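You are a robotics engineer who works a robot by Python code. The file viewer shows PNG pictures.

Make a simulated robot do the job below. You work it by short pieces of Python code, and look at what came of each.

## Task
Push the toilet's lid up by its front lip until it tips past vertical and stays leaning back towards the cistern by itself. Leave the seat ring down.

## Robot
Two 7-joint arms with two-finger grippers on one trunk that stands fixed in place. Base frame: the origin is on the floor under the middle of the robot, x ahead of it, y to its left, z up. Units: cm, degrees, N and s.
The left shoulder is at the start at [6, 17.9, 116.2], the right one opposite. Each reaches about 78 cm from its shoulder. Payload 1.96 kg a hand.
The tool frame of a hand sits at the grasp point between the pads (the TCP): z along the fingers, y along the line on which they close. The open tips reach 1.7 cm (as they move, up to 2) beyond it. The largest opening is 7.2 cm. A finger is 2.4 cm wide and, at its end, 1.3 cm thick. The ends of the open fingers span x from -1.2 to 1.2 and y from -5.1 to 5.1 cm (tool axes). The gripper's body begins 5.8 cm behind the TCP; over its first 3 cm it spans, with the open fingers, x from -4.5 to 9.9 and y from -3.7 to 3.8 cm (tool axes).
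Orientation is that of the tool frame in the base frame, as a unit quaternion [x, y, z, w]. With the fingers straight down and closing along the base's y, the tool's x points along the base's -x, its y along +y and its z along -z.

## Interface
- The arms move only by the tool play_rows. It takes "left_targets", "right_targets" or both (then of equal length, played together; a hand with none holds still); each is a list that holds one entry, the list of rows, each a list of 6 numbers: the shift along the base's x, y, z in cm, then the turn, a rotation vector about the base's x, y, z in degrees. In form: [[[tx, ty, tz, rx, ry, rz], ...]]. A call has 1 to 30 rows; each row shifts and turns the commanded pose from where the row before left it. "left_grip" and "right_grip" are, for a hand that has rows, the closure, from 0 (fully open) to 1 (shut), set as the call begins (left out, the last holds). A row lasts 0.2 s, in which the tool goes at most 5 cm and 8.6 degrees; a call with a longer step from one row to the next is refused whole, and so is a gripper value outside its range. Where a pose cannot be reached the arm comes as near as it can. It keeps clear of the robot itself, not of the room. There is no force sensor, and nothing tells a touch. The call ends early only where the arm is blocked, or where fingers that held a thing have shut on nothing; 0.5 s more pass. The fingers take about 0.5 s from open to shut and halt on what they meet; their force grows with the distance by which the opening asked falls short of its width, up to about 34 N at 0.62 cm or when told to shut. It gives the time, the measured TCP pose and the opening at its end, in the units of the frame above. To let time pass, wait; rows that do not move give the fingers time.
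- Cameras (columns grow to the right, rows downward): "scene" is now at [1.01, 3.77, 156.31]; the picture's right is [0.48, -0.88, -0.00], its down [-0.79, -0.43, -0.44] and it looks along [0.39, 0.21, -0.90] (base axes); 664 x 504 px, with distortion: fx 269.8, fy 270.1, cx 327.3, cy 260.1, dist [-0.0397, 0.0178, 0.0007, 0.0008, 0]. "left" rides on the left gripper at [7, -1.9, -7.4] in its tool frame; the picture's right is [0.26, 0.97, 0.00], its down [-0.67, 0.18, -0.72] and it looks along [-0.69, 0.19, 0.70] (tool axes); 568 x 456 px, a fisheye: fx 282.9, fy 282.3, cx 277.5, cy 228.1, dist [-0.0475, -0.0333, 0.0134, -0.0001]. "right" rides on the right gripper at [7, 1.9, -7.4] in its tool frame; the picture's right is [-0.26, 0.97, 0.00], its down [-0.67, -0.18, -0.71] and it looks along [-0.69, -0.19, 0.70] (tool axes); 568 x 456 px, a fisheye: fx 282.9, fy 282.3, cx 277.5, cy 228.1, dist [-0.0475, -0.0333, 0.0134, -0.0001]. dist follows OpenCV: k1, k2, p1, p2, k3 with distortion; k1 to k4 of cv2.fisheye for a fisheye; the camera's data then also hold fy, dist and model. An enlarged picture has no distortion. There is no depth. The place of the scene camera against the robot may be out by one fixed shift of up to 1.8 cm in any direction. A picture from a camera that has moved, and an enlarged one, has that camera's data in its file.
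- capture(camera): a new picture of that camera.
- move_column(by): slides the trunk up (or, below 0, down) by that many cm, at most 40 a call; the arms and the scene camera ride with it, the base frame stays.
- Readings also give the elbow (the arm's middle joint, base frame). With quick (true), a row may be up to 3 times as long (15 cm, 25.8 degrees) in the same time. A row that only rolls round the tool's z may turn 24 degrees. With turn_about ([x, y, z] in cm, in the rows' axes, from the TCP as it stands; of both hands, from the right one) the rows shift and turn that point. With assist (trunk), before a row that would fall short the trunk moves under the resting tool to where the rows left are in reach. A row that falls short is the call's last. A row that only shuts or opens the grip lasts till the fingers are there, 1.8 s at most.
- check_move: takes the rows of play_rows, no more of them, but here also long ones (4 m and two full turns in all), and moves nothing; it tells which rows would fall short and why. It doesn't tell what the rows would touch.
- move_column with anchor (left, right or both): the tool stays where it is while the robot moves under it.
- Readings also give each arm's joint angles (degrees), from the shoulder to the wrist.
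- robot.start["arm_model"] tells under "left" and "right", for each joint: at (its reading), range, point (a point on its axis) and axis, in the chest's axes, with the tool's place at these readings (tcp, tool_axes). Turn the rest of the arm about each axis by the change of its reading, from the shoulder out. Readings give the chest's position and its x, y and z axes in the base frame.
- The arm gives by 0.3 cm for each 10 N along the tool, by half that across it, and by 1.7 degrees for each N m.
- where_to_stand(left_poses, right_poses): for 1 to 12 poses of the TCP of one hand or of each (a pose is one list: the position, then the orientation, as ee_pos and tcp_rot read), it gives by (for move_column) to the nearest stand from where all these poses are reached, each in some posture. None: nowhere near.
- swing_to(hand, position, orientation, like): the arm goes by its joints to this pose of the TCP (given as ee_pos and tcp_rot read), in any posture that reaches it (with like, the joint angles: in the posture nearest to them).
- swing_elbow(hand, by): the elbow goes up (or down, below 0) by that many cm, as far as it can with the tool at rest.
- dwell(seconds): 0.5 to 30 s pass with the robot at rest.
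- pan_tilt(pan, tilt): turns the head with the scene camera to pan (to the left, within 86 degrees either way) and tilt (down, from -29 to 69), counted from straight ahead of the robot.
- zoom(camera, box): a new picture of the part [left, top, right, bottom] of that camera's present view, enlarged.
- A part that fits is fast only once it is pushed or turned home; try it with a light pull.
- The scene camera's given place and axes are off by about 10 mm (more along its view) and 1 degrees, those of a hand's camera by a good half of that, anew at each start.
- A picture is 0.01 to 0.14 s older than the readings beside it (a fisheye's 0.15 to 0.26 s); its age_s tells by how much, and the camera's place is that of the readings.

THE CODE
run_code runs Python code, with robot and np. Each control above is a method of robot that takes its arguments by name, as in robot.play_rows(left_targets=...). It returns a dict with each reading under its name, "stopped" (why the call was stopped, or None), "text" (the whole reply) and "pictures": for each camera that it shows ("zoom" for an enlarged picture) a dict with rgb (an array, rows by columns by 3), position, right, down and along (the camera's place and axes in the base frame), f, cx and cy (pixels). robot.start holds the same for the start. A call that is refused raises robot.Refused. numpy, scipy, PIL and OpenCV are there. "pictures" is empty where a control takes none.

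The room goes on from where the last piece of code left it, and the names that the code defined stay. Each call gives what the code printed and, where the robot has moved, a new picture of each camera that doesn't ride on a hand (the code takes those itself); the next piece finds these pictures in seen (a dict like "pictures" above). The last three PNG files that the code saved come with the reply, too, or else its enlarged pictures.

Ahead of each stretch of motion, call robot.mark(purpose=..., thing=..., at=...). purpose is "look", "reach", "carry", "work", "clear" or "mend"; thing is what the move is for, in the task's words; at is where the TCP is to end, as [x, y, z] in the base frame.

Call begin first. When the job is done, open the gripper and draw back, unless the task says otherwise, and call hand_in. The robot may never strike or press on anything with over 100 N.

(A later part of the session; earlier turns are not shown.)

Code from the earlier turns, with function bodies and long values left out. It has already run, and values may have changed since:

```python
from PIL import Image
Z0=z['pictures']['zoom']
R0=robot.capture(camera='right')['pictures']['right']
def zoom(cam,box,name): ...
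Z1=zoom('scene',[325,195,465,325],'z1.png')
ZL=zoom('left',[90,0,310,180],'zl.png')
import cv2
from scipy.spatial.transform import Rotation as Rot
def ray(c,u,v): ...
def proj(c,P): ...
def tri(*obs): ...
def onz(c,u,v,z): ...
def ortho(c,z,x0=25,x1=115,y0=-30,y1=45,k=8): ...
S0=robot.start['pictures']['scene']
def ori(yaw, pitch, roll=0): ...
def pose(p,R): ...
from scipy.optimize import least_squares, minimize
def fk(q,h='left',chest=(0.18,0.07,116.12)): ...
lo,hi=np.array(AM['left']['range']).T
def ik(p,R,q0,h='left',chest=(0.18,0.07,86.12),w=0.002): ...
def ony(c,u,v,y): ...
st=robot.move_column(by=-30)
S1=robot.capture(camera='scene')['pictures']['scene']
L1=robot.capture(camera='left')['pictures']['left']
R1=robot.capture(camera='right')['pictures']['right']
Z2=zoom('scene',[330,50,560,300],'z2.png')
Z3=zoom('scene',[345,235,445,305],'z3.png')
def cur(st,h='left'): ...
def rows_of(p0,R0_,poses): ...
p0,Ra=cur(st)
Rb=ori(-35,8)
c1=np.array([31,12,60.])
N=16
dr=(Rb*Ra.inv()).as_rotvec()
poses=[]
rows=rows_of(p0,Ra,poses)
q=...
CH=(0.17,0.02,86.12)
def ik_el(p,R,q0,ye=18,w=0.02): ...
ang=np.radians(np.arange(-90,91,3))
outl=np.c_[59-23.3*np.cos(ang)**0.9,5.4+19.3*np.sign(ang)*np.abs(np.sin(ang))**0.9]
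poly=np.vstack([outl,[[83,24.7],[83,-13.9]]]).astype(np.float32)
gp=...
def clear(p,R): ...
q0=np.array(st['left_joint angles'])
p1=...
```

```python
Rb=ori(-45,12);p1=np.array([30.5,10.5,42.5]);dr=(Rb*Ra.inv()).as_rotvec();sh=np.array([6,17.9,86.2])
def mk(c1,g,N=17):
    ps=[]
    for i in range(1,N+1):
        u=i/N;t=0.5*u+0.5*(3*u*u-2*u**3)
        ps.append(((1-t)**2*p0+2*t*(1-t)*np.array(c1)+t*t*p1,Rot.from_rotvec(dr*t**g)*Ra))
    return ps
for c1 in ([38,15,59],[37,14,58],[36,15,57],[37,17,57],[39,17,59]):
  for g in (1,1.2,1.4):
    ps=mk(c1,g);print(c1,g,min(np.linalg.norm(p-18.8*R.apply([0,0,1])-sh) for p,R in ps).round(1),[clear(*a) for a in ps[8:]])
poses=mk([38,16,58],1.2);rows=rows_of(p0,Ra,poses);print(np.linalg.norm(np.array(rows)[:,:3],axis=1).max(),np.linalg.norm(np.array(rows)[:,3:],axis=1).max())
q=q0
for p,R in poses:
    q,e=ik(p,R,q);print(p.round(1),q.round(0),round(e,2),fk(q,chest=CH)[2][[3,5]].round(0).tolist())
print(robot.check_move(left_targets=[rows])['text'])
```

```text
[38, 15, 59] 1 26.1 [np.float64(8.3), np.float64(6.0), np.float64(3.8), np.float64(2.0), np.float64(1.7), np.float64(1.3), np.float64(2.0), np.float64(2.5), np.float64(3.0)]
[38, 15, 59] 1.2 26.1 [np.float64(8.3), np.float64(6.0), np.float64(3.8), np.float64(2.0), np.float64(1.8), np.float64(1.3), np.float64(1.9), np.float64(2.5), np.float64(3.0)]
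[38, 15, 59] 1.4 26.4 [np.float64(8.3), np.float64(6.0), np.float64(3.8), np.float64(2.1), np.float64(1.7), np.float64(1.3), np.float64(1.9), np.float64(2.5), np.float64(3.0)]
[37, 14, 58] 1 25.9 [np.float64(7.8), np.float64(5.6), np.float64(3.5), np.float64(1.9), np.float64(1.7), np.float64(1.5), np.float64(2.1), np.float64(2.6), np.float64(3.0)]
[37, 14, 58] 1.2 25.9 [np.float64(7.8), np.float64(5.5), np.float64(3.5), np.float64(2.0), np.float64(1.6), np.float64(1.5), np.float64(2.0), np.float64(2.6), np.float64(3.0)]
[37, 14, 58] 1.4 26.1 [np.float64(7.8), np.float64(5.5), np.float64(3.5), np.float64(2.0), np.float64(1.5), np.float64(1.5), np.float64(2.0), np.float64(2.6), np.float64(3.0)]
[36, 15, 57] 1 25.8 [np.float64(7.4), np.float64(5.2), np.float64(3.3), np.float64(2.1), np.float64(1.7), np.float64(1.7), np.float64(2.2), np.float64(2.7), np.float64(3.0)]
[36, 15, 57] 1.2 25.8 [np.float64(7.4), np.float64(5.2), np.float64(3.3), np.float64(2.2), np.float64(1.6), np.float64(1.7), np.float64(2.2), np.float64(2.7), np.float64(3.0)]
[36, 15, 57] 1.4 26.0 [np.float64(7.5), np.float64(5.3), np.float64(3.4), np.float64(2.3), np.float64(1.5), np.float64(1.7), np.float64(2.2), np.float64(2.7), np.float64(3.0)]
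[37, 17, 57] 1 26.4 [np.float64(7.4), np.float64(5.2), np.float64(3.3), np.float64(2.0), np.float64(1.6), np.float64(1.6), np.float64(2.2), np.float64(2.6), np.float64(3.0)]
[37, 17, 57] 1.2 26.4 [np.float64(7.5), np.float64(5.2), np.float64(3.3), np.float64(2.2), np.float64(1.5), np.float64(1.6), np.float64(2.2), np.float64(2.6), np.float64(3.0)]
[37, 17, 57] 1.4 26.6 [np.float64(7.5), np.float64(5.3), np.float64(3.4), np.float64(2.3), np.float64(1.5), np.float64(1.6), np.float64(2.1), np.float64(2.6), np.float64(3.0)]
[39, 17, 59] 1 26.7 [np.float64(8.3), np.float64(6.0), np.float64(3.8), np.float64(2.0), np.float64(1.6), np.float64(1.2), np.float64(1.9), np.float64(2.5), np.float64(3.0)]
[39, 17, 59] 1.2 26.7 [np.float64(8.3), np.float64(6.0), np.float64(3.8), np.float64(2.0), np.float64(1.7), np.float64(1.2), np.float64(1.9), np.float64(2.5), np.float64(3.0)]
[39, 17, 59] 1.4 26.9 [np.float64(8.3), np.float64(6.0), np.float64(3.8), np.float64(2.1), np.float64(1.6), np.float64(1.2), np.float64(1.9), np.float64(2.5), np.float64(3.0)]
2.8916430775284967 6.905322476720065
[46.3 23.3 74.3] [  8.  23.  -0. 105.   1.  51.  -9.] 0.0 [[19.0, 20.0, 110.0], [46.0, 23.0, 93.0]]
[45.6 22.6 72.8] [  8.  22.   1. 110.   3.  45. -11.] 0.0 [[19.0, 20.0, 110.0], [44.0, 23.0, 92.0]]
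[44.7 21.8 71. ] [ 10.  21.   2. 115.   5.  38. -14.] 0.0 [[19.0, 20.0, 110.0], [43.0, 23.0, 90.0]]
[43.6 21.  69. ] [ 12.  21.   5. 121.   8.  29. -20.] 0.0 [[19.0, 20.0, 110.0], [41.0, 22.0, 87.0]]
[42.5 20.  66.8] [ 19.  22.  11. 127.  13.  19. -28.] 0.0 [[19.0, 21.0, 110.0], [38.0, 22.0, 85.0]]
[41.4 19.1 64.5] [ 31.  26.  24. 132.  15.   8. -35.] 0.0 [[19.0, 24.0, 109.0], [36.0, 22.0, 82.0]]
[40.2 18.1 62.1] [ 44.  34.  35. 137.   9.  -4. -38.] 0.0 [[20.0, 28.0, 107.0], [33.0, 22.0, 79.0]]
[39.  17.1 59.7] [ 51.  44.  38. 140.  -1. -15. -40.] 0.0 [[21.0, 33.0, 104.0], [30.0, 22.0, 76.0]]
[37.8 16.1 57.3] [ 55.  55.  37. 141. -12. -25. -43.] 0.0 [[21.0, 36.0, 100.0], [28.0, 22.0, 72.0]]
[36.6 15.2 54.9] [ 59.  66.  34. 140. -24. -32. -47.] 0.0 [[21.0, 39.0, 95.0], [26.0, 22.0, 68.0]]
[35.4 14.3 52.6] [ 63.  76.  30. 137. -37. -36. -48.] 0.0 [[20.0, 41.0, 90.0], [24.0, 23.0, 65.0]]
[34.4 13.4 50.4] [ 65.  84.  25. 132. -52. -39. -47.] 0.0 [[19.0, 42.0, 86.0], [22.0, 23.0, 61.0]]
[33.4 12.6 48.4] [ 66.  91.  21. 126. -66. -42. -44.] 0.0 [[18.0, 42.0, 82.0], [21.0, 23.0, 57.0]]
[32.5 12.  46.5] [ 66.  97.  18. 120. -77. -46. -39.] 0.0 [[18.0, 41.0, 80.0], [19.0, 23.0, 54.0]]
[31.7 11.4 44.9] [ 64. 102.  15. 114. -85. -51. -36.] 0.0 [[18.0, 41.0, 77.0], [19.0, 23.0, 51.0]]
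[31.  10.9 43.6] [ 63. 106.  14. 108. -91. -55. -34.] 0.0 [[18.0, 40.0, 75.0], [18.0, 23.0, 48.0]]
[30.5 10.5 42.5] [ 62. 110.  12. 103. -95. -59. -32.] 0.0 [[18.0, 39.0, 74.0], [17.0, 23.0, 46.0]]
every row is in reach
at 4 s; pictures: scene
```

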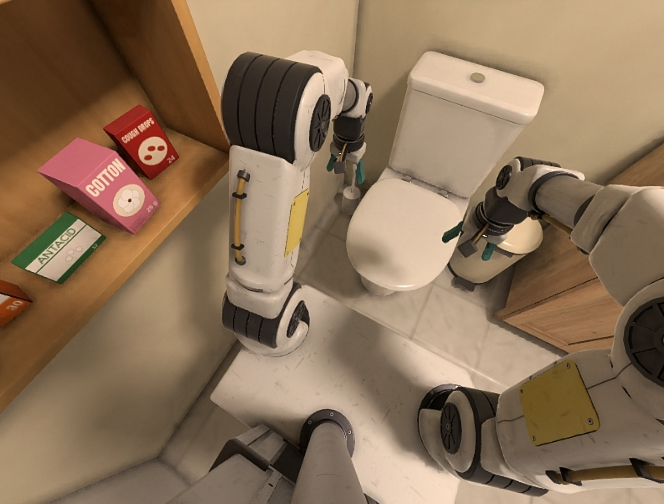

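```python
print('shelf',tri((S0,219,246),(S1,152,153)),[ony(S1,*uv,35) for uv in ((0,410),(228,172))])
def mk2(p1,c1,yaw1,pit1,g=1.2,N=17):
    ps=[];y0=np.degrees(np.arctan2(p0[1]-17.85,p0[0]-6));y1=np.degrees(np.arctan2(p1[1]-17.85,p1[0]-6))
    for i in range(1,N+1):
        u=i/N;t=0.5*u+0.5*(3*u*u-2*u**3)
        p=(1-t)**2*p0+2*t*(1-t)*np.array(c1)+t*t*np.array(p1)
        yw=np.degrees(np.arctan2(p[1]-17.85,p[0]-6))+(yaw1-y1)*t**4
        ps.append((p,ori(yw,90+(pit1-90)*t**g,y0*(1-t))))
    return ps
print((ori(8,90,8)*Ra.inv()).magnitude())
for p1,yaw,pit in (([29.8,9,42.8],-32,20),([30,10,42.8],-42,14)):
    poses=mk2(p1,[32,12,57],yaw,pit);rows=rows_of(p0,Ra,poses);print(np.linalg.norm(np.array(rows)[:,:3],axis=1).max(),np.linalg.norm(np.array(rows)[:,3:],axis=1).max())
    q=q0
    for p,R in poses:
        q,e=ik(p,R,q);print(p.round(1),q.round(0),round(e,2),fk(q,chest=CH)[2][[3,5]].round(0).tolist(),clear(p,R))
    print(robot.check_move(left_targets=[rows])['text'])
```

```text
shelf (array([17.13, 44.38, 96.29]), [0.01, 0.01]) [array([-18.29,  35.  ,  92.29]), array([22.37, 35.  , 91.96])]
0.002828425239130541
3.0898126670283297 6.074408180419114
[45.9 23.  74.3] [  7.  22.  -0. 107.   0.  50.  -8.] 0.0 [[19.0, 19.0, 110.0], [46.0, 23.0, 93.0]] 25.2
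[44.7 22.  72.7] [  6.  20.   0. 113.   0.  44.  -8.] 0.0 [[19.0, 19.0, 110.0], [44.0, 22.0, 91.0]] 23.6
[43.3 20.9 70.8] [  5.  19.   1. 119.  -0.  36.  -7.] 0.0 [[18.0, 19.0, 111.0], [41.0, 21.0, 89.0]] 21.7
[41.8 19.7 68.7] [  4.  18.   1. 126.  -1.  26.  -6.] 0.0 [[18.0, 19.0, 111.0], [39.0, 19.0, 87.0]] 19.5
[40.2 18.4 66.5] [  2.  19.   1. 133.  -1.  15.  -5.] 0.0 [[18.0, 18.0, 111.0], [36.0, 18.0, 85.0]] 17.2
[38.7 17.2 64.1] [ -1.  21.   0. 139.  -1.   3.  -5.] 0.0 [[19.0, 18.0, 110.0], [33.0, 17.0, 82.0]] 14.8
[37.2 15.9 61.7] [ -3.  25.   0. 144.  -0. -12.  -5.] 0.0 [[21.0, 17.0, 109.0], [30.0, 16.0, 79.0]] 12.4
[35.8 14.8 59.3] [ -5.  32.   1. 147.   0. -27.  -6.] 0.0 [[23.0, 16.0, 107.0], [27.0, 16.0, 76.0]] 10.1
[34.6 13.7 56.9] [ -2.  42.   5. 147.   1. -42. -10.] 0.5 [[27.0, 17.0, 104.0], [25.0, 15.0, 72.0]] 7.9
[33.5 12.7 54.5] [ -2.  53.   5. 147.  -1. -58. -11.] 0.09 [[30.0, 17.0, 100.0], [22.0, 15.0, 69.0]] 6.0
[32.5 11.8 52.3] [ -3.  64.   5. 144.  -5. -71. -12.] 0.0 [[32.0, 16.0, 95.0], [20.0, 15.0, 66.0]] 4.6
[31.7 11.1 50.2] [ -4.  74.   3. 140.  -9. -82. -13.] 0.0 [[33.0, 16.0, 90.0], [18.0, 16.0, 62.0]] 3.6
[31.1 10.4 48.3] [ -4.  83.   2. 135. -12. -90. -13.] 0.0 [[33.0, 16.0, 86.0], [17.0, 16.0, 59.0]] 2.8
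[30.6  9.9 46.5] [ -5.  90.   1. 129. -16. -96. -14.] 0.0 [[33.0, 15.0, 83.0], [16.0, 17.0, 56.0]] 2.8
[30.2  9.5 45. ] [  -6.   96.   -1.  123.  -20. -101.  -14.] 0.0 [[32.0, 15.0, 80.0], [15.0, 17.0, 53.0]] 3.1
[30.   9.2 43.8] [  -7.  101.   -2.  118.  -22. -104.  -13.] 0.0 [[32.0, 15.0, 78.0], [15.0, 18.0, 51.0]] 3.3
[29.8  9.  42.8] [  -7.  105.   -3.  113.  -24. -106.  -13.] 0.0 [[31.0, 15.0, 76.0], [15.0, 18.0, 49.0]] 3.4
left hand would fall short: row 8, 9, 10, 11 (row 8: joint 4 at its end (1 is at the shoulder); short by 0.7 cm and 1.0 degrees; another posture of the arm reaches the last pose; with assist the robot looks for a place from which the rows are in reach)
3.065132669096837 6.911988782478737
[45.9 23.  74.3] [  7.  22.  -0. 107.   0.  50.  -8.] 0.0 [[19.0, 19.0, 110.0], [45.0, 23.0, 93.0]] 25.2
[44.7 22.1 72.7] [  6.  20.   0. 113.   0.  43.  -8.] 0.0 [[18.0, 19.0, 110.0], [44.0, 22.0, 91.0]] 23.6
[43.3 20.9 70.8] [  5.  19.   1. 120.  -0.  35.  -7.] 0.0 [[18.0, 19.0, 111.0], [41.0, 21.0, 89.0]] 21.7
[41.8 19.7 68.7] [  4.  18.   1. 127.  -1.  25.  -6.] 0.0 [[18.0, 19.0, 111.0], [38.0, 20.0, 87.0]] 19.5
[40.3 18.5 66.5] [  2.  18.   1. 134.  -1.  14.  -5.] 0.0 [[18.0, 18.0, 111.0], [36.0, 18.0, 85.0]] 17.2
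[38.7 17.3 64.1] [ -1.  21.   0. 140.  -1.   0.  -5.] 0.0 [[19.0, 18.0, 110.0], [32.0, 17.0, 82.0]] 14.8
[37.3 16.1 61.7] [ -2.  26.   1. 145.  -0. -15.  -5.] 0.0 [[21.0, 17.0, 109.0], [29.0, 17.0, 79.0]] 12.4
[35.9 15.  59.3] [ -1.  34.   4. 147.   1. -30.  -8.] 0.34 [[24.0, 17.0, 107.0], [27.0, 16.0, 75.0]] 10.0
[34.6 14.  56.9] [  4.  45.   9. 147.   0. -46. -14.] 0.77 [[27.0, 19.0, 103.0], [24.0, 16.0, 72.0]] 7.8
[33.5 13.1 54.5] [  5.  56.   8. 147.  -5. -63. -16.] 0.11 [[30.0, 19.0, 98.0], [21.0, 16.0, 68.0]] 5.9
[32.6 12.3 52.3] [  4.  67.   6. 144. -11. -76. -17.] 0.0 [[32.0, 19.0, 93.0], [19.0, 16.0, 65.0]] 4.5
[31.8 11.6 50.2] [  4.  77.   3. 138. -17. -86. -18.] 0.0 [[33.0, 19.0, 89.0], [18.0, 17.0, 61.0]] 3.7
[31.2 11.1 48.3] [  3.  86.   1. 132. -24. -93. -19.] 0.0 [[33.0, 19.0, 85.0], [17.0, 18.0, 58.0]] 2.8
[30.7 10.7 46.5] [  2.  93.  -2. 125. -29. -98. -19.] 0.0 [[33.0, 19.0, 81.0], [16.0, 19.0, 55.0]] 2.8
[30.4 10.4 45. ] [   1.   99.   -4.  119.  -34. -102.  -19.] 0.0 [[32.0, 18.0, 79.0], [16.0, 20.0, 52.0]] 3.1
[30.2 10.1 43.8] [   0.  103.   -6.  112.  -39. -105.  -18.] 0.0 [[31.0, 18.0, 77.0], [16.0, 21.0, 49.0]] 3.3
[30.  10.  42.8] [  -0.  107.   -7.  107.  -42. -106.  -17.] 0.0 [[31.0, 18.0, 75.0], [16.0, 22.0, 47.0]] 3.4
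left hand would fall short: row 8, 9, 10, 11 (row 8: joint 4 at its end (1 is at the shoulder); short by 1.5 cm and 3.0 degrees; another posture of the arm reaches the last pose; with assist the robot looks for a place from which the rows are in reach)
at 4 s; pictures: scene
```

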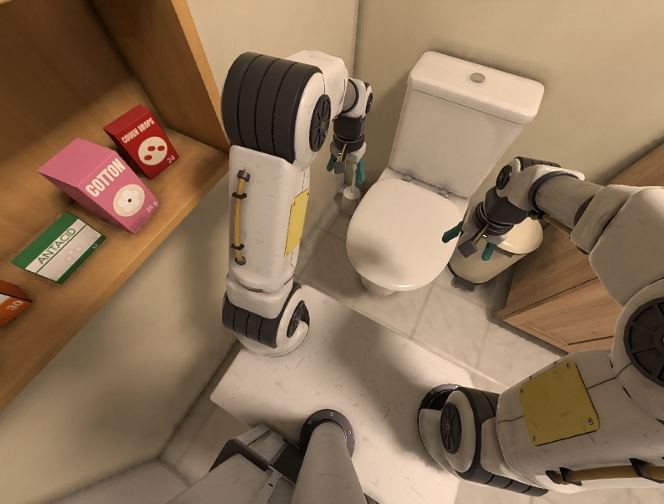

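```python
p1=[29.8,9.3,42.8]
poses=mk2(p1,[33.5,12,51],-36,18,g=1.5,N=18);rows=rows_of(p0,Ra,poses);print(np.linalg.norm(np.array(rows)[:,:3],axis=1).max(),np.linalg.norm(np.array(rows)[:,3:],axis=1).max())
q=q0
for p,R in poses:
    q,e=ik(p,R,q);print(p.round(1),q.round(0),round(e,2),fk(q,chest=CH)[2][[3,5]].round(0).tolist(),clear(p,R))
print(robot.check_move(left_targets=[rows])['text'])
```

```text
3.1293675736026247 6.569132361986051
[46.1 23.1 74. ] [  7.  23.  -0. 106.   0.  51.  -8.] 0.0 [[20.0, 20.0, 110.0], [46.0, 23.0, 93.0]] 24.9
[45.  22.2 72. ] [  6.  23.  -0. 110.   0.  45.  -8.] 0.0 [[20.0, 19.0, 110.0], [45.0, 22.0, 91.0]] 23.0
[43.9 21.1 69.9] [  5.  23.   0. 116.  -0.  39.  -7.] 0.0 [[20.0, 19.0, 110.0], [43.0, 21.0, 89.0]] 20.8
[42.6 20.  67.5] [  4.  23.   1. 121.  -1.  30.  -6.] 0.0 [[20.0, 19.0, 110.0], [41.0, 20.0, 86.0]] 18.4
[41.2 18.8 65. ] [  2.  25.   1. 126.  -1.  21.  -5.] 0.0 [[20.0, 18.0, 109.0], [39.0, 19.0, 84.0]] 15.8
[39.8 17.6 62.4] [  0.  27.   1. 131.  -1.  10.  -5.] 0.0 [[21.0, 18.0, 109.0], [36.0, 18.0, 81.0]] 13.2
[38.5 16.5 59.9] [ -2.  31.   0. 136.  -1.  -2.  -5.] 0.0 [[23.0, 17.0, 108.0], [33.0, 17.0, 78.0]] 10.6
[37.2 15.3 57.4] [ -4.  36.   0. 139.  -0. -16.  -5.] 0.0 [[25.0, 16.0, 106.0], [31.0, 16.0, 75.0]] 8.1
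[35.9 14.3 55.1] [ -5.  43.   1. 141.  -0. -30.  -6.] 0.0 [[27.0, 16.0, 104.0], [28.0, 15.0, 72.0]] 5.9
[34.8 13.3 52.9] [ -6.  52.   1. 142.  -1. -44.  -6.] 0.0 [[29.0, 15.0, 100.0], [25.0, 15.0, 69.0]] 4.1
[33.8 12.5 50.9] [ -7.  61.   2. 141.  -3. -58.  -7.] 0.0 [[31.0, 15.0, 96.0], [23.0, 15.0, 66.0]] 3.1
[32.8 11.7 49.1] [ -7.  70.   1. 138.  -6. -70.  -8.] 0.0 [[32.0, 14.0, 92.0], [21.0, 15.0, 63.0]] 2.0
[32.1 11.1 47.5] [ -8.  79.   1. 134.  -9. -81.  -9.] 0.0 [[33.0, 14.0, 88.0], [19.0, 16.0, 60.0]] 1.8
[31.4 10.5 46.2] [ -8.  86.  -1. 130. -13. -89. -10.] 0.0 [[33.0, 14.0, 85.0], [17.0, 17.0, 57.0]] 2.2
[30.8 10.1 45. ] [ -9.  93.  -2. 125. -17. -96. -10.] 0.0 [[32.0, 14.0, 81.0], [16.0, 17.0, 55.0]] 2.6
[30.4  9.7 44.1] [  -9.   98.   -4.  120.  -20. -101.  -11.] 0.0 [[32.0, 14.0, 79.0], [16.0, 18.0, 52.0]] 2.9
[30.   9.5 43.3] [ -10.  103.   -5.  115.  -24. -105.  -11.] 0.0 [[31.0, 14.0, 77.0], [15.0, 19.0, 50.0]] 3.2
[29.8  9.3 42.8] [ -10.  106.   -6.  111.  -26. -108.  -10.] 0.0 [[31.0, 14.0, 75.0], [15.0, 20.0, 49.0]] 3.5
every row is in reach
at 4 s; pictures: scene
```

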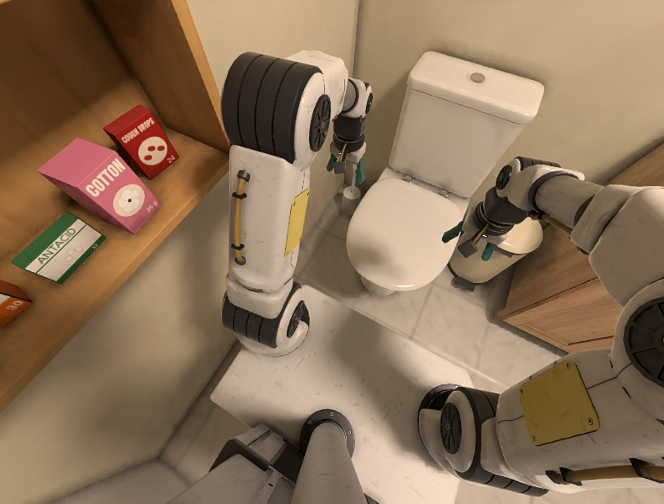

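```python
poses=mk2(p1,[32.8,12,51.2],-36,18,g=1.5,N=18);rows=rows_of(p0,Ra,poses)
c=robot.check_move(left_targets=[rows])['text'];print(c)
if c.startswith('every'):
    robot.mark(purpose='reach',thing="front lip of the toilet's lid",at=p1)
    st=robot.play_rows(left_targets=[rows],left_grip=1);print(st['text']);cmd=poses[-1]
    L2=robot.capture(camera='left')['pictures']['left']; R2=robot.capture(camera='right')['pictures']['right']
    Image.fromarray(np.hstack([L2['rgb'],R2['rgb']])).save('h.png')
    Z5=zoom('scene',[320,245,420,320],'z5.png')
```

```text
every row is in reach
time_s: 8.3
left_ee_pos: [29.65, 9.35, 42.76]
left_tcp_rot: [0.248, 0.769, -0.183, 0.56]
left_width: 0.0
left_joint angles: [-10.0, 106.3, -6.1, 111.4, -26.3, -108.8, -10.7]
left_elbow: [30.75, 13.83, 75.01]
right_ee_pos: [39.23, -9.05, 77.9]
right_tcp_rot: [0.0, 1.0, -0.002, -0.001]
right_width: 7.19
right_joint angles: [-17.9, 7.5, -2.9, 118.7, 0.4, 53.8, 14.8]
right_elbow: [12.46, -15.96, 112.36]
left joints allow a turn about the tool's z of: [70.0, -210.0]
trunk travel left (down, up): [-40.7, 58.3]
chest position: [0.13, -0.0, 86.13]
chest axes: [[1.0, 0.0, -0.0013], [0.0, 1.0, -0.0001], [0.0013, 0.0001, 1.0]]
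head pan, tilt: [28.8, 63.6]
z5.png {'position': array([  0.92,   3.73, 126.34]), 'right': array([ 4.822e-01, -8.761e-01, -5.000e-04]), 'down': array([-0.7854, -0.432 , -0.4432]), 'along': array([ 0.388 ,  0.2141, -0.8964]), 'f': 1783.4, 'cx': 48.1, 'cy': 103.5, 'age_s': 0.033} (504, 664, 3)
at 8 s; pictures: scene, h.png, z5.png
```

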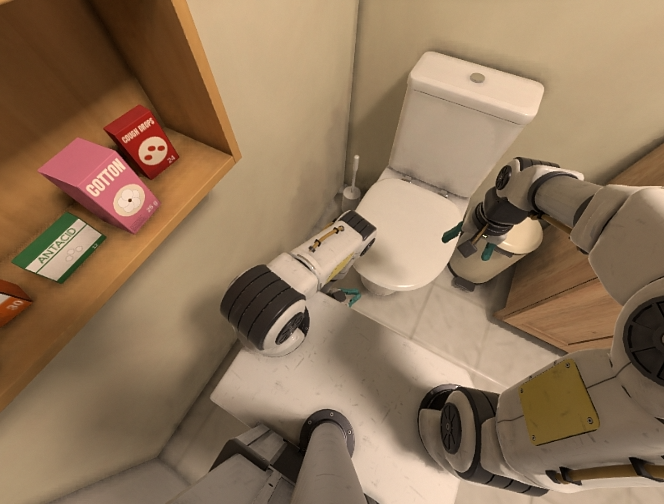

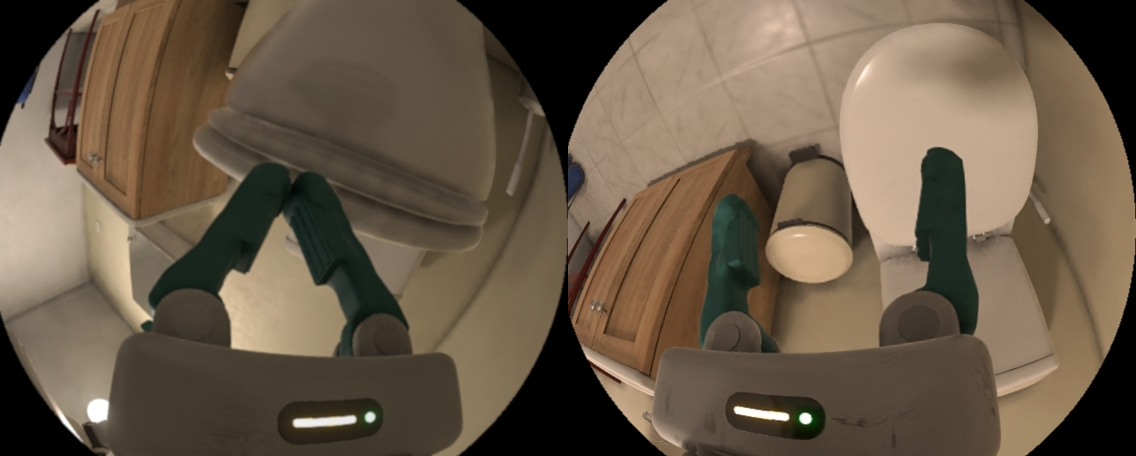

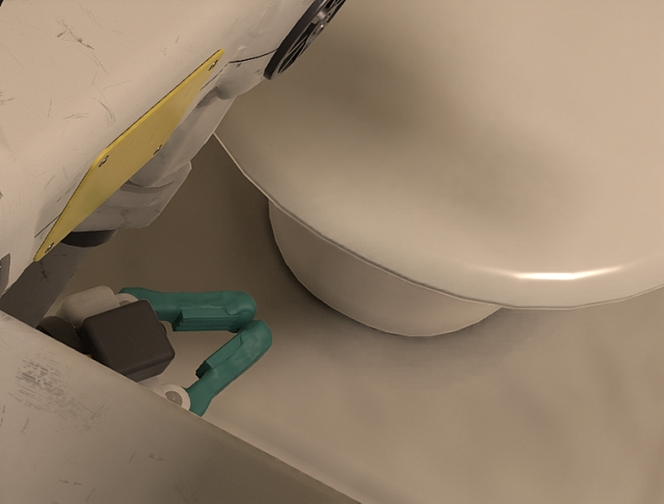

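```python
A1=zoom('left',[180,70,320,200],'a1.png')
A2=zoom('left',[290,130,430,270],'a2.png')
A3=zoom('left',[390,160,510,270],'a3.png')
```

```text
a1.png {'position': array([21.04, 13.19, 38.56]), 'right': array([ 0.5021,  0.8271, -0.2525]), 'down': array([-0.2744,  0.4293,  0.8605]), 'along': array([ 0.8201, -0.3627,  0.4426]), 'f': 955.0, 'cx': 401.3, 'cy': 658.0, 'age_s': 0.238} (568, 568, 3)
a2.png {'position': array([21.04, 13.19, 38.56]), 'right': array([ 0.5021,  0.8271, -0.2525]), 'down': array([-0.2744,  0.4293,  0.8605]), 'along': array([ 0.8201, -0.3627,  0.4426]), 'f': 938.4, 'cx': -42.0, 'cy': 400.7, 'age_s': 0.238} (568, 568, 3)
a3.png {'position': array([21.04, 13.19, 38.56]), 'right': array([ 0.5021,  0.8271, -0.2525]), 'down': array([-0.2744,  0.4293,  0.8605]), 'along': array([ 0.8201, -0.3627,  0.4426]), 'f': 711.6, 'cx': -302.2, 'cy': 335.0, 'age_s': 0.238} (568, 568, 3)
at 8 s; pictures: a1.png, a2.png, a3.png
```

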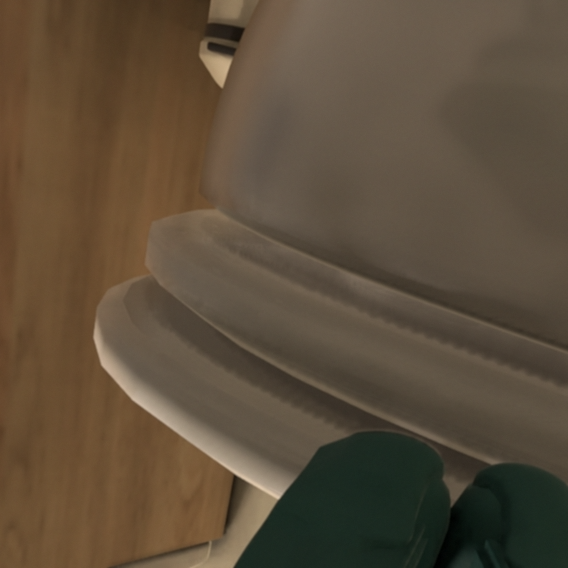

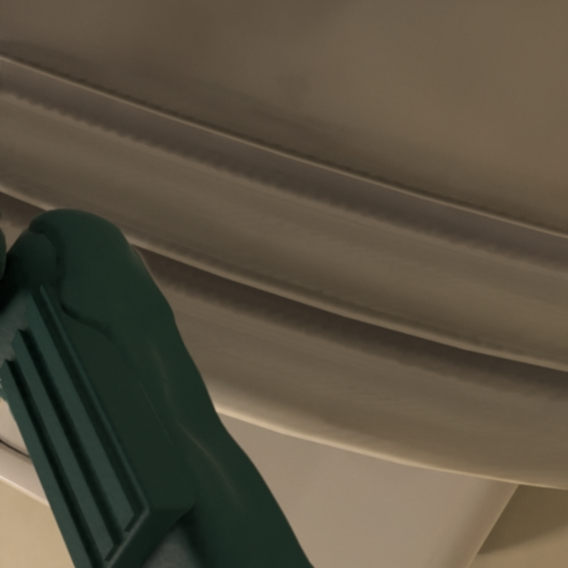

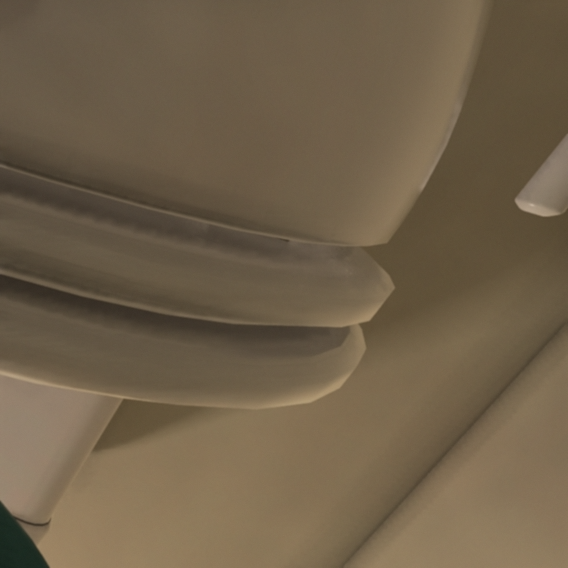

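```python
def azel(cs,a0,a1,e0,e1,k=18):
    A,E=np.meshgrid(np.radians(np.arange(a1,a0,-1/k)),np.radians(np.arange(e1,e0,-1/k)))
    D=np.stack([np.cos(E)*np.cos(A),np.cos(E)*np.sin(A),np.sin(E)],-1).reshape(-1,3);im=None
    for c in cs:
        uv=proj(c,c['position']+D*20).reshape(A.shape+(2,)).astype(np.float32)
        i2=cv2.remap(np.ascontiguousarray(c['rgb']),uv[...,0],uv[...,1],cv2.INTER_LINEAR)
        m=(uv[...,0]>1)&(uv[...,1]>1)&(uv[...,0]<c['rgb'].shape[1]-2)&(uv[...,1]<c['rgb'].shape[0]-2)
        im=i2 if im is None else np.where(m[...,None],i2,im)
    im=np.clip(im*1.5,0,255).astype(np.uint8)
    for a in range(int(np.ceil(a0/5)*5),a1,5):
        r=int((a1-a)*k);cv2.line(im,(r,0),(r,12),(255,255,0),1);cv2.putText(im,str(a),(r+2,22),0,.4,(255,255,0))
    for e in range(int(np.ceil(e0/5)*5),e1,5):
        r=int((e1-e)*k);cv2.line(im,(0,r),(12,r),(255,255,0),1);cv2.putText(im,str(e),(14,r+3),0,.4,(255,255,0))
    return im
Image.fromarray(azel([L2,A1,A2,A3],-54,24,0,30)).save('ae.png')
B1=zoom('right',[290,10,450,110],'b1.png')
Image.fromarray(np.vstack([ortho(c,44.8,x0=30,x1=58,y0=-16,y1=27,k=18) for c in (B1,Z3)])).save('o.png')
```

```text
b1.png {'position': array([32.09, -7.03, 85.35]), 'right': array([ 0.2613,  0.9652, -0.0019]), 'down': array([ 0.6767, -0.1817,  0.7135]), 'along': array([ 0.6883, -0.1876, -0.7007]), 'f': 527.5, 'cx': -25.3, 'cy': 778.2, 'age_s': 0.242} (568, 568, 3)
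at 8 s; pictures: ae.png, b1.png, o.png
```

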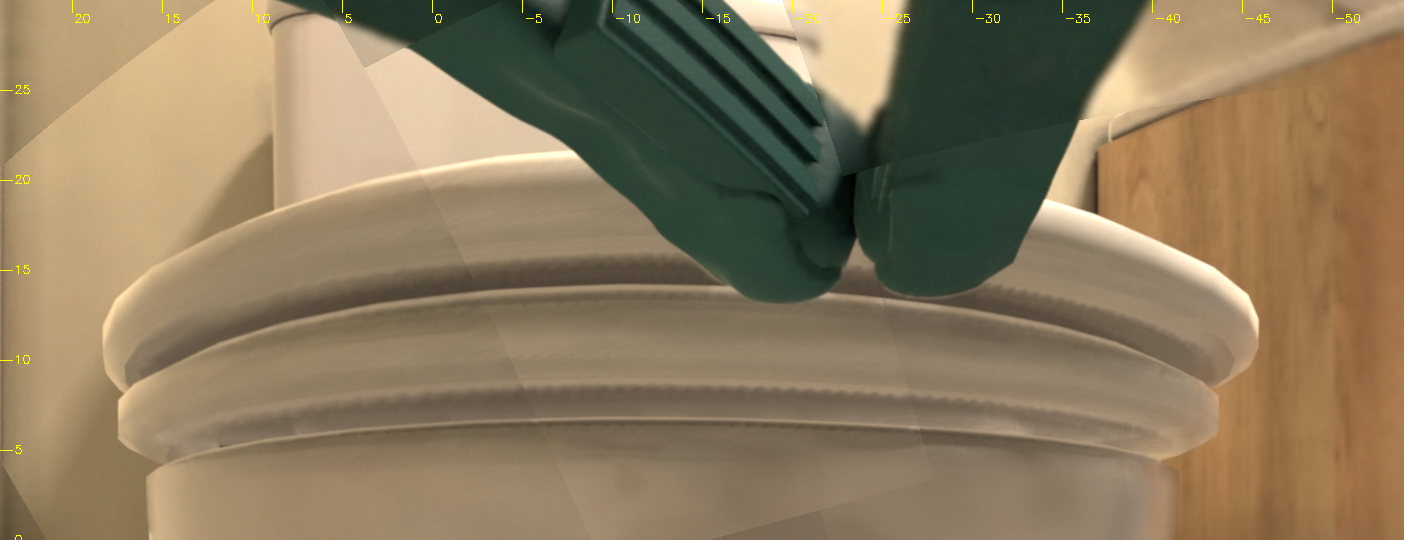

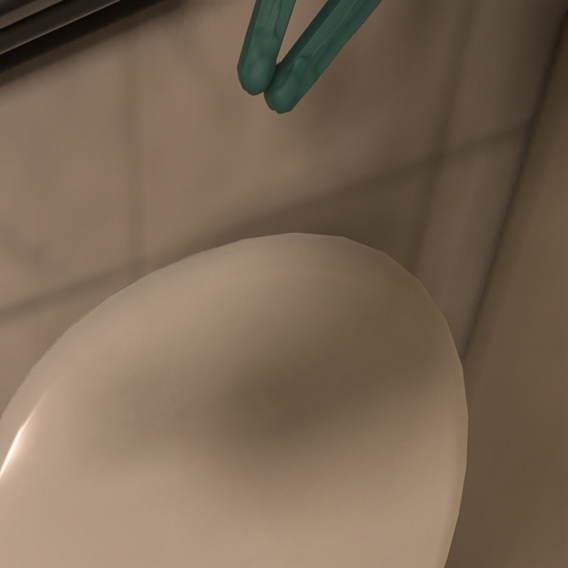

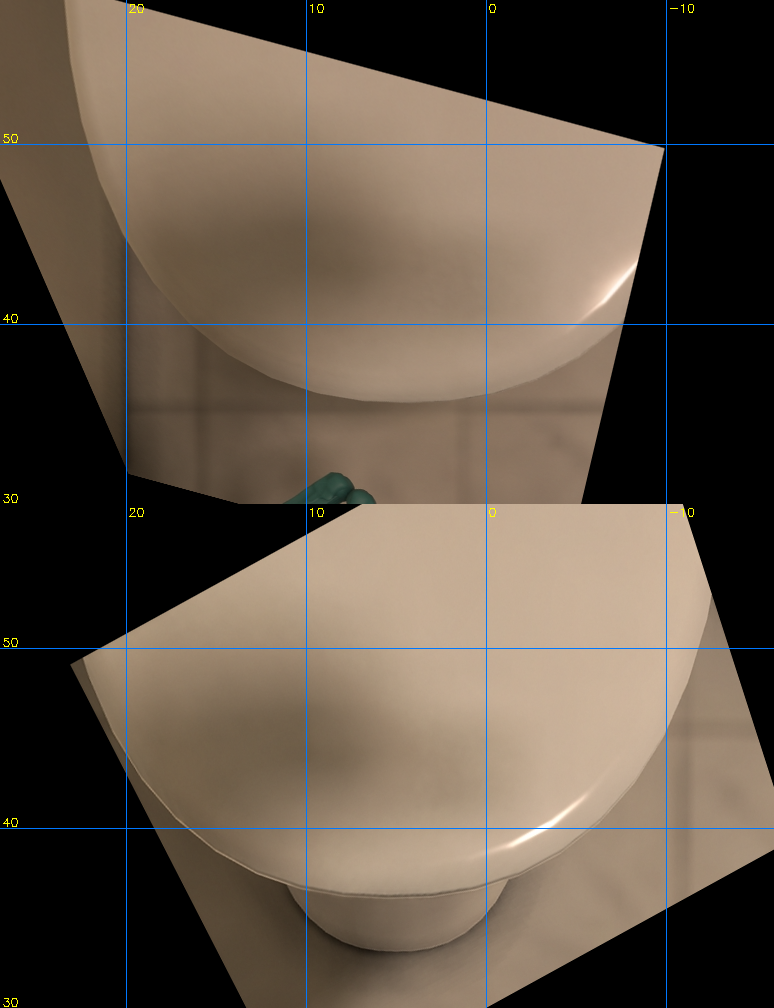

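```python
def line(a,b,N,ease=True):
    dr=(b[1]*a[1].inv()).as_rotvec();o=[]
    for i in range(1,N+1):
        u=i/N;t=0.4*u+0.6*(3*u*u-2*u**3) if ease else u
        o.append((np.array(a[0])+(np.array(b[0])-a[0])*t,Rot.from_rotvec(dr*t)*a[1]))
    return o
tgt=(cmd[0]+[5.05,-4.0,-1.2],ori(-36,8))
poses=line(cmd,tgt,6)
for i,(p,R) in enumerate(poses): p[2]=cmd[0][2]-1.2*min(1,(i+1)/3)
rows=rows_of(*cmd,poses);c=robot.check_move(left_targets=[rows])['text'];print(c)
if c.startswith('every'):
    robot.mark(purpose='reach',thing="front lip of the toilet's lid",at=[float(v) for v in tgt[0]])
    st=robot.play_rows(left_targets=[rows]);print(st['text']);cmd=poses[-1]
    L3=robot.capture(camera='left')['pictures']['left']
    C1=zoom('left',[150,70,310,220],'a1.png');C2=zoom('left',[270,130,420,280],'a2.png');C3=zoom('left',[390,160,540,300],'a3.png')
    B2=zoom('right',[290,10,450,110],'b1.png')
    Image.fromarray(azel([L3,C1,C2,C3],-52,46,5,48,k=14)).save('ae.png');print(L3['position'])
    Image.fromarray(np.vstack([ortho(c,43,x0=26,x1=42,y0=-4,y1=18,k=30) for c in (B1,B2)])).save('o.png')
```

```text
every row is in reach
time_s: 10.2
left_ee_pos: [34.8, 5.52, 41.65]
left_tcp_rot: [0.232, 0.718, -0.202, 0.624]
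left_width: 0.0
left_joint angles: [-10.5, 109.5, -1.6, 96.6, -25.8, -106.4, -9.7]
left_elbow: [30.0, 13.8, 73.85]
right_ee_pos: [39.22, -9.05, 77.9]
right_tcp_rot: [0.0, 1.0, -0.002, -0.001]
right_width: 7.19
right_joint angles: [-17.9, 7.5, -2.9, 118.7, 0.4, 53.8, 14.8]
right_elbow: [12.46, -15.96, 112.36]
left joints allow a turn about the tool's z of: [60.0, -210.0]
trunk travel left (down, up): [-40.7, 58.3]
chest position: [0.14, -0.01, 86.13]
chest axes: [[1.0, 0.0, -0.0014], [0.0, 1.0, 0.0], [0.0014, 0.0, 1.0]]
head pan, tilt: [28.8, 63.6]
a1.png {'position': array([26.76,  8.79, 35.68]), 'right': array([ 0.5353,  0.8036, -0.2601]), 'down': array([-0.3916,  0.5089,  0.7666]), 'along': array([ 0.7484, -0.3084,  0.5872]), 'f': 799.4, 'cx': 461.7, 'cy': 582.2, 'age_s': 0.225} (568, 568, 3)
a2.png {'position': array([26.76,  8.79, 35.68]), 'right': array([ 0.5353,  0.8036, -0.2601]), 'down': array([-0.3916,  0.5089,  0.7666]), 'along': array([ 0.7484, -0.3084,  0.5872]), 'f': 910.5, 'cx': 25.4, 'cy': 376.2, 'age_s': 0.225} (568, 568, 3)
a3.png {'position': array([26.76,  8.79, 35.68]), 'right': array([ 0.5353,  0.8036, -0.2601]), 'down': array([-0.3916,  0.5089,  0.7666]), 'along': array([ 0.7484, -0.3084,  0.5872]), 'f': 468.5, 'cx': -198.7, 'cy': 277.5, 'age_s': 0.225} (568, 568, 3)
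b1.png {'position': array([32.09, -7.04, 85.35]), 'right': array([ 0.2612,  0.9653, -0.0019]), 'down': array([ 0.6767, -0.1817,  0.7135]), 'along': array([ 0.6883, -0.1876, -0.7007]), 'f': 527.5, 'cx': -25.3, 'cy': 778.2, 'age_s': 0.23} (568, 568, 3)
[26.76  8.79 35.68]
at 10 s; pictures: scene, b1.png, ae.png, o.png
```

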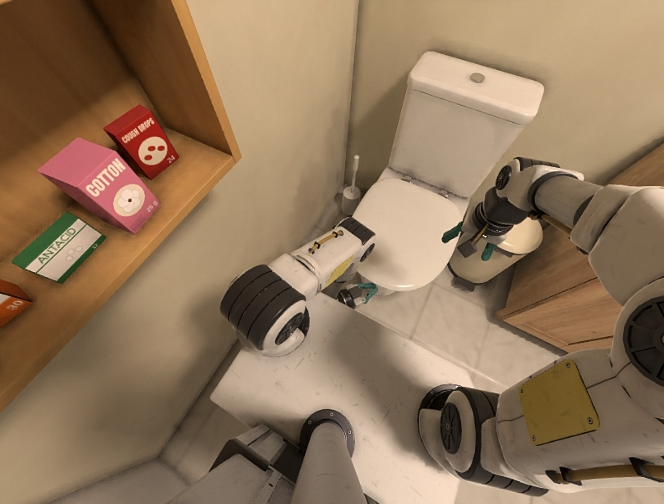

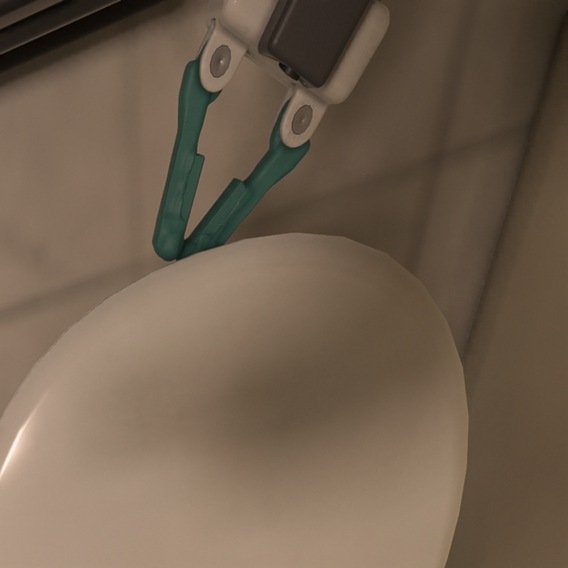

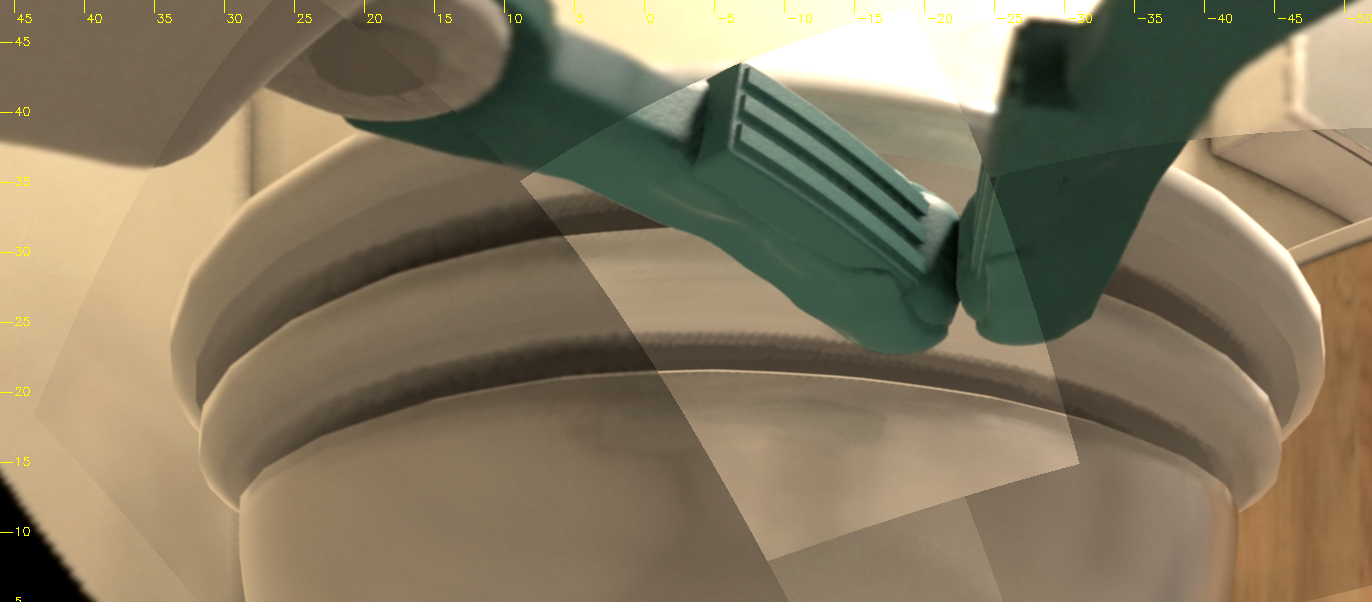

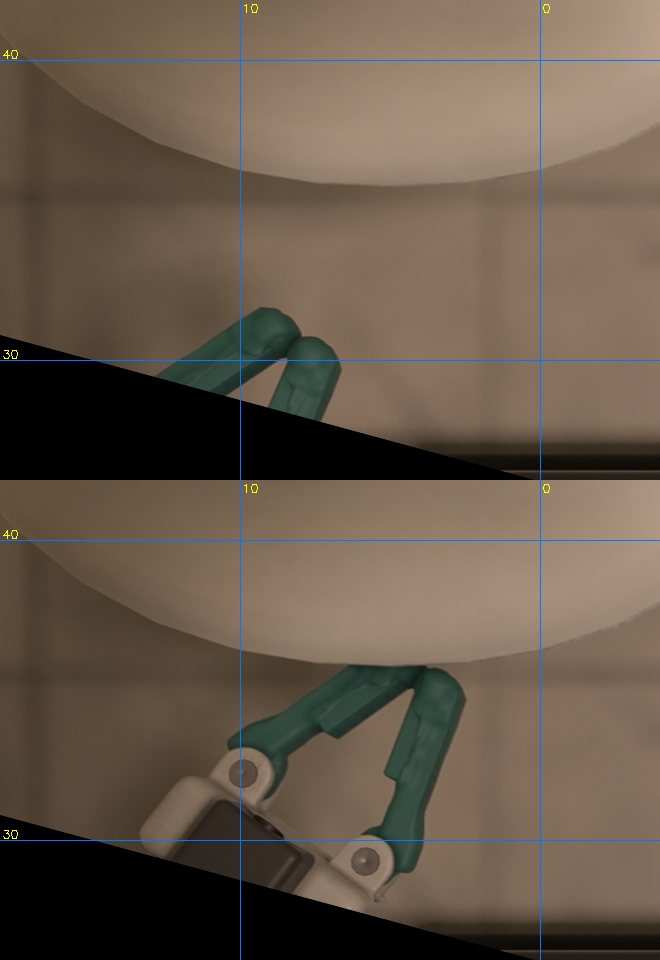

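```python
print(cmd[0])
pts=[(35.2,5.3,42.2),(35.3,5.3,43.0),(35.4,5.3,44.0),(35.8,5.3,45.3),(36.3,5.3,46.9),(36.8,5.3,48.8),(37.2,5.3,50.8),(37.55,5.3,52.6)]
poses=[(np.array(p),ori(-36+6*max(0,i-2)/5,8)) for i,p in enumerate(pts)]
rows=rows_of(*cmd,poses);c=robot.check_move(left_targets=[rows])['text'];print(c)
if c.startswith('every'):
    robot.mark(purpose='work',thing="toilet's lid",at=list(pts[-1]))
    st=robot.play_rows(left_targets=[rows]);print(st['text']);cmd=poses[-1]
    L4=robot.capture(camera='left')['pictures']['left'];Image.fromarray(L4['rgb'][::-1,::-1]).save('l.png')
    B3=zoom('right',[290,10,480,130],'b1.png')
    Z6=zoom('scene',[320,150,490,320],'z5.png')
```

```text
[34.85  5.3  41.6 ]
every row is in reach
time_s: 12.2
left_ee_pos: [37.24, 5.3, 52.47]
left_tcp_rot: [0.195, 0.728, -0.171, 0.635]
left_width: 0.0
left_joint angles: [-8.7, 86.7, 1.5, 121.6, -21.9, -108.0, -11.6]
left_elbow: [32.97, 13.61, 84.3]
right_ee_pos: [39.23, -9.07, 77.9]
right_tcp_rot: [0.0, 1.0, -0.002, -0.001]
right_width: 7.19
right_joint angles: [-17.9, 7.5, -2.9, 118.8, 0.4, 53.8, 14.8]
right_elbow: [12.46, -15.96, 112.36]
left joints allow a turn about the tool's z of: [170.0, -230.0]
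trunk travel left (down, up): [-40.7, 58.3]
chest position: [0.16, -0.02, 86.13]
chest axes: [[1.0, -0.0001, -0.0016], [0.0001, 1.0, 0.0001], [0.0016, -0.0001, 1.0]]
head pan, tilt: [28.8, 63.6]
b1.png {'position': array([32.1 , -7.05, 85.35]), 'right': array([ 0.2613,  0.9653, -0.0018]), 'down': array([ 0.6769, -0.1818,  0.7133]), 'along': array([ 0.6881, -0.1875, -0.7009]), 'f': 270.7, 'cx': -12.8, 'cy': 580.4, 'age_s': 0.251} (568, 568, 3)
z5.png {'position': array([  0.96,   3.7 , 126.34]), 'right': array([ 0.4821, -0.8761, -0.0009]), 'down': array([-0.7856, -0.4319, -0.4431]), 'along': array([ 0.3878,  0.2143, -0.8965]), 'f': 789.4, 'cx': 101.0, 'cy': 327.3, 'age_s': 0.042} (504, 664, 3)
at 12 s; pictures: scene, l.png, b1.png, z5.png
```

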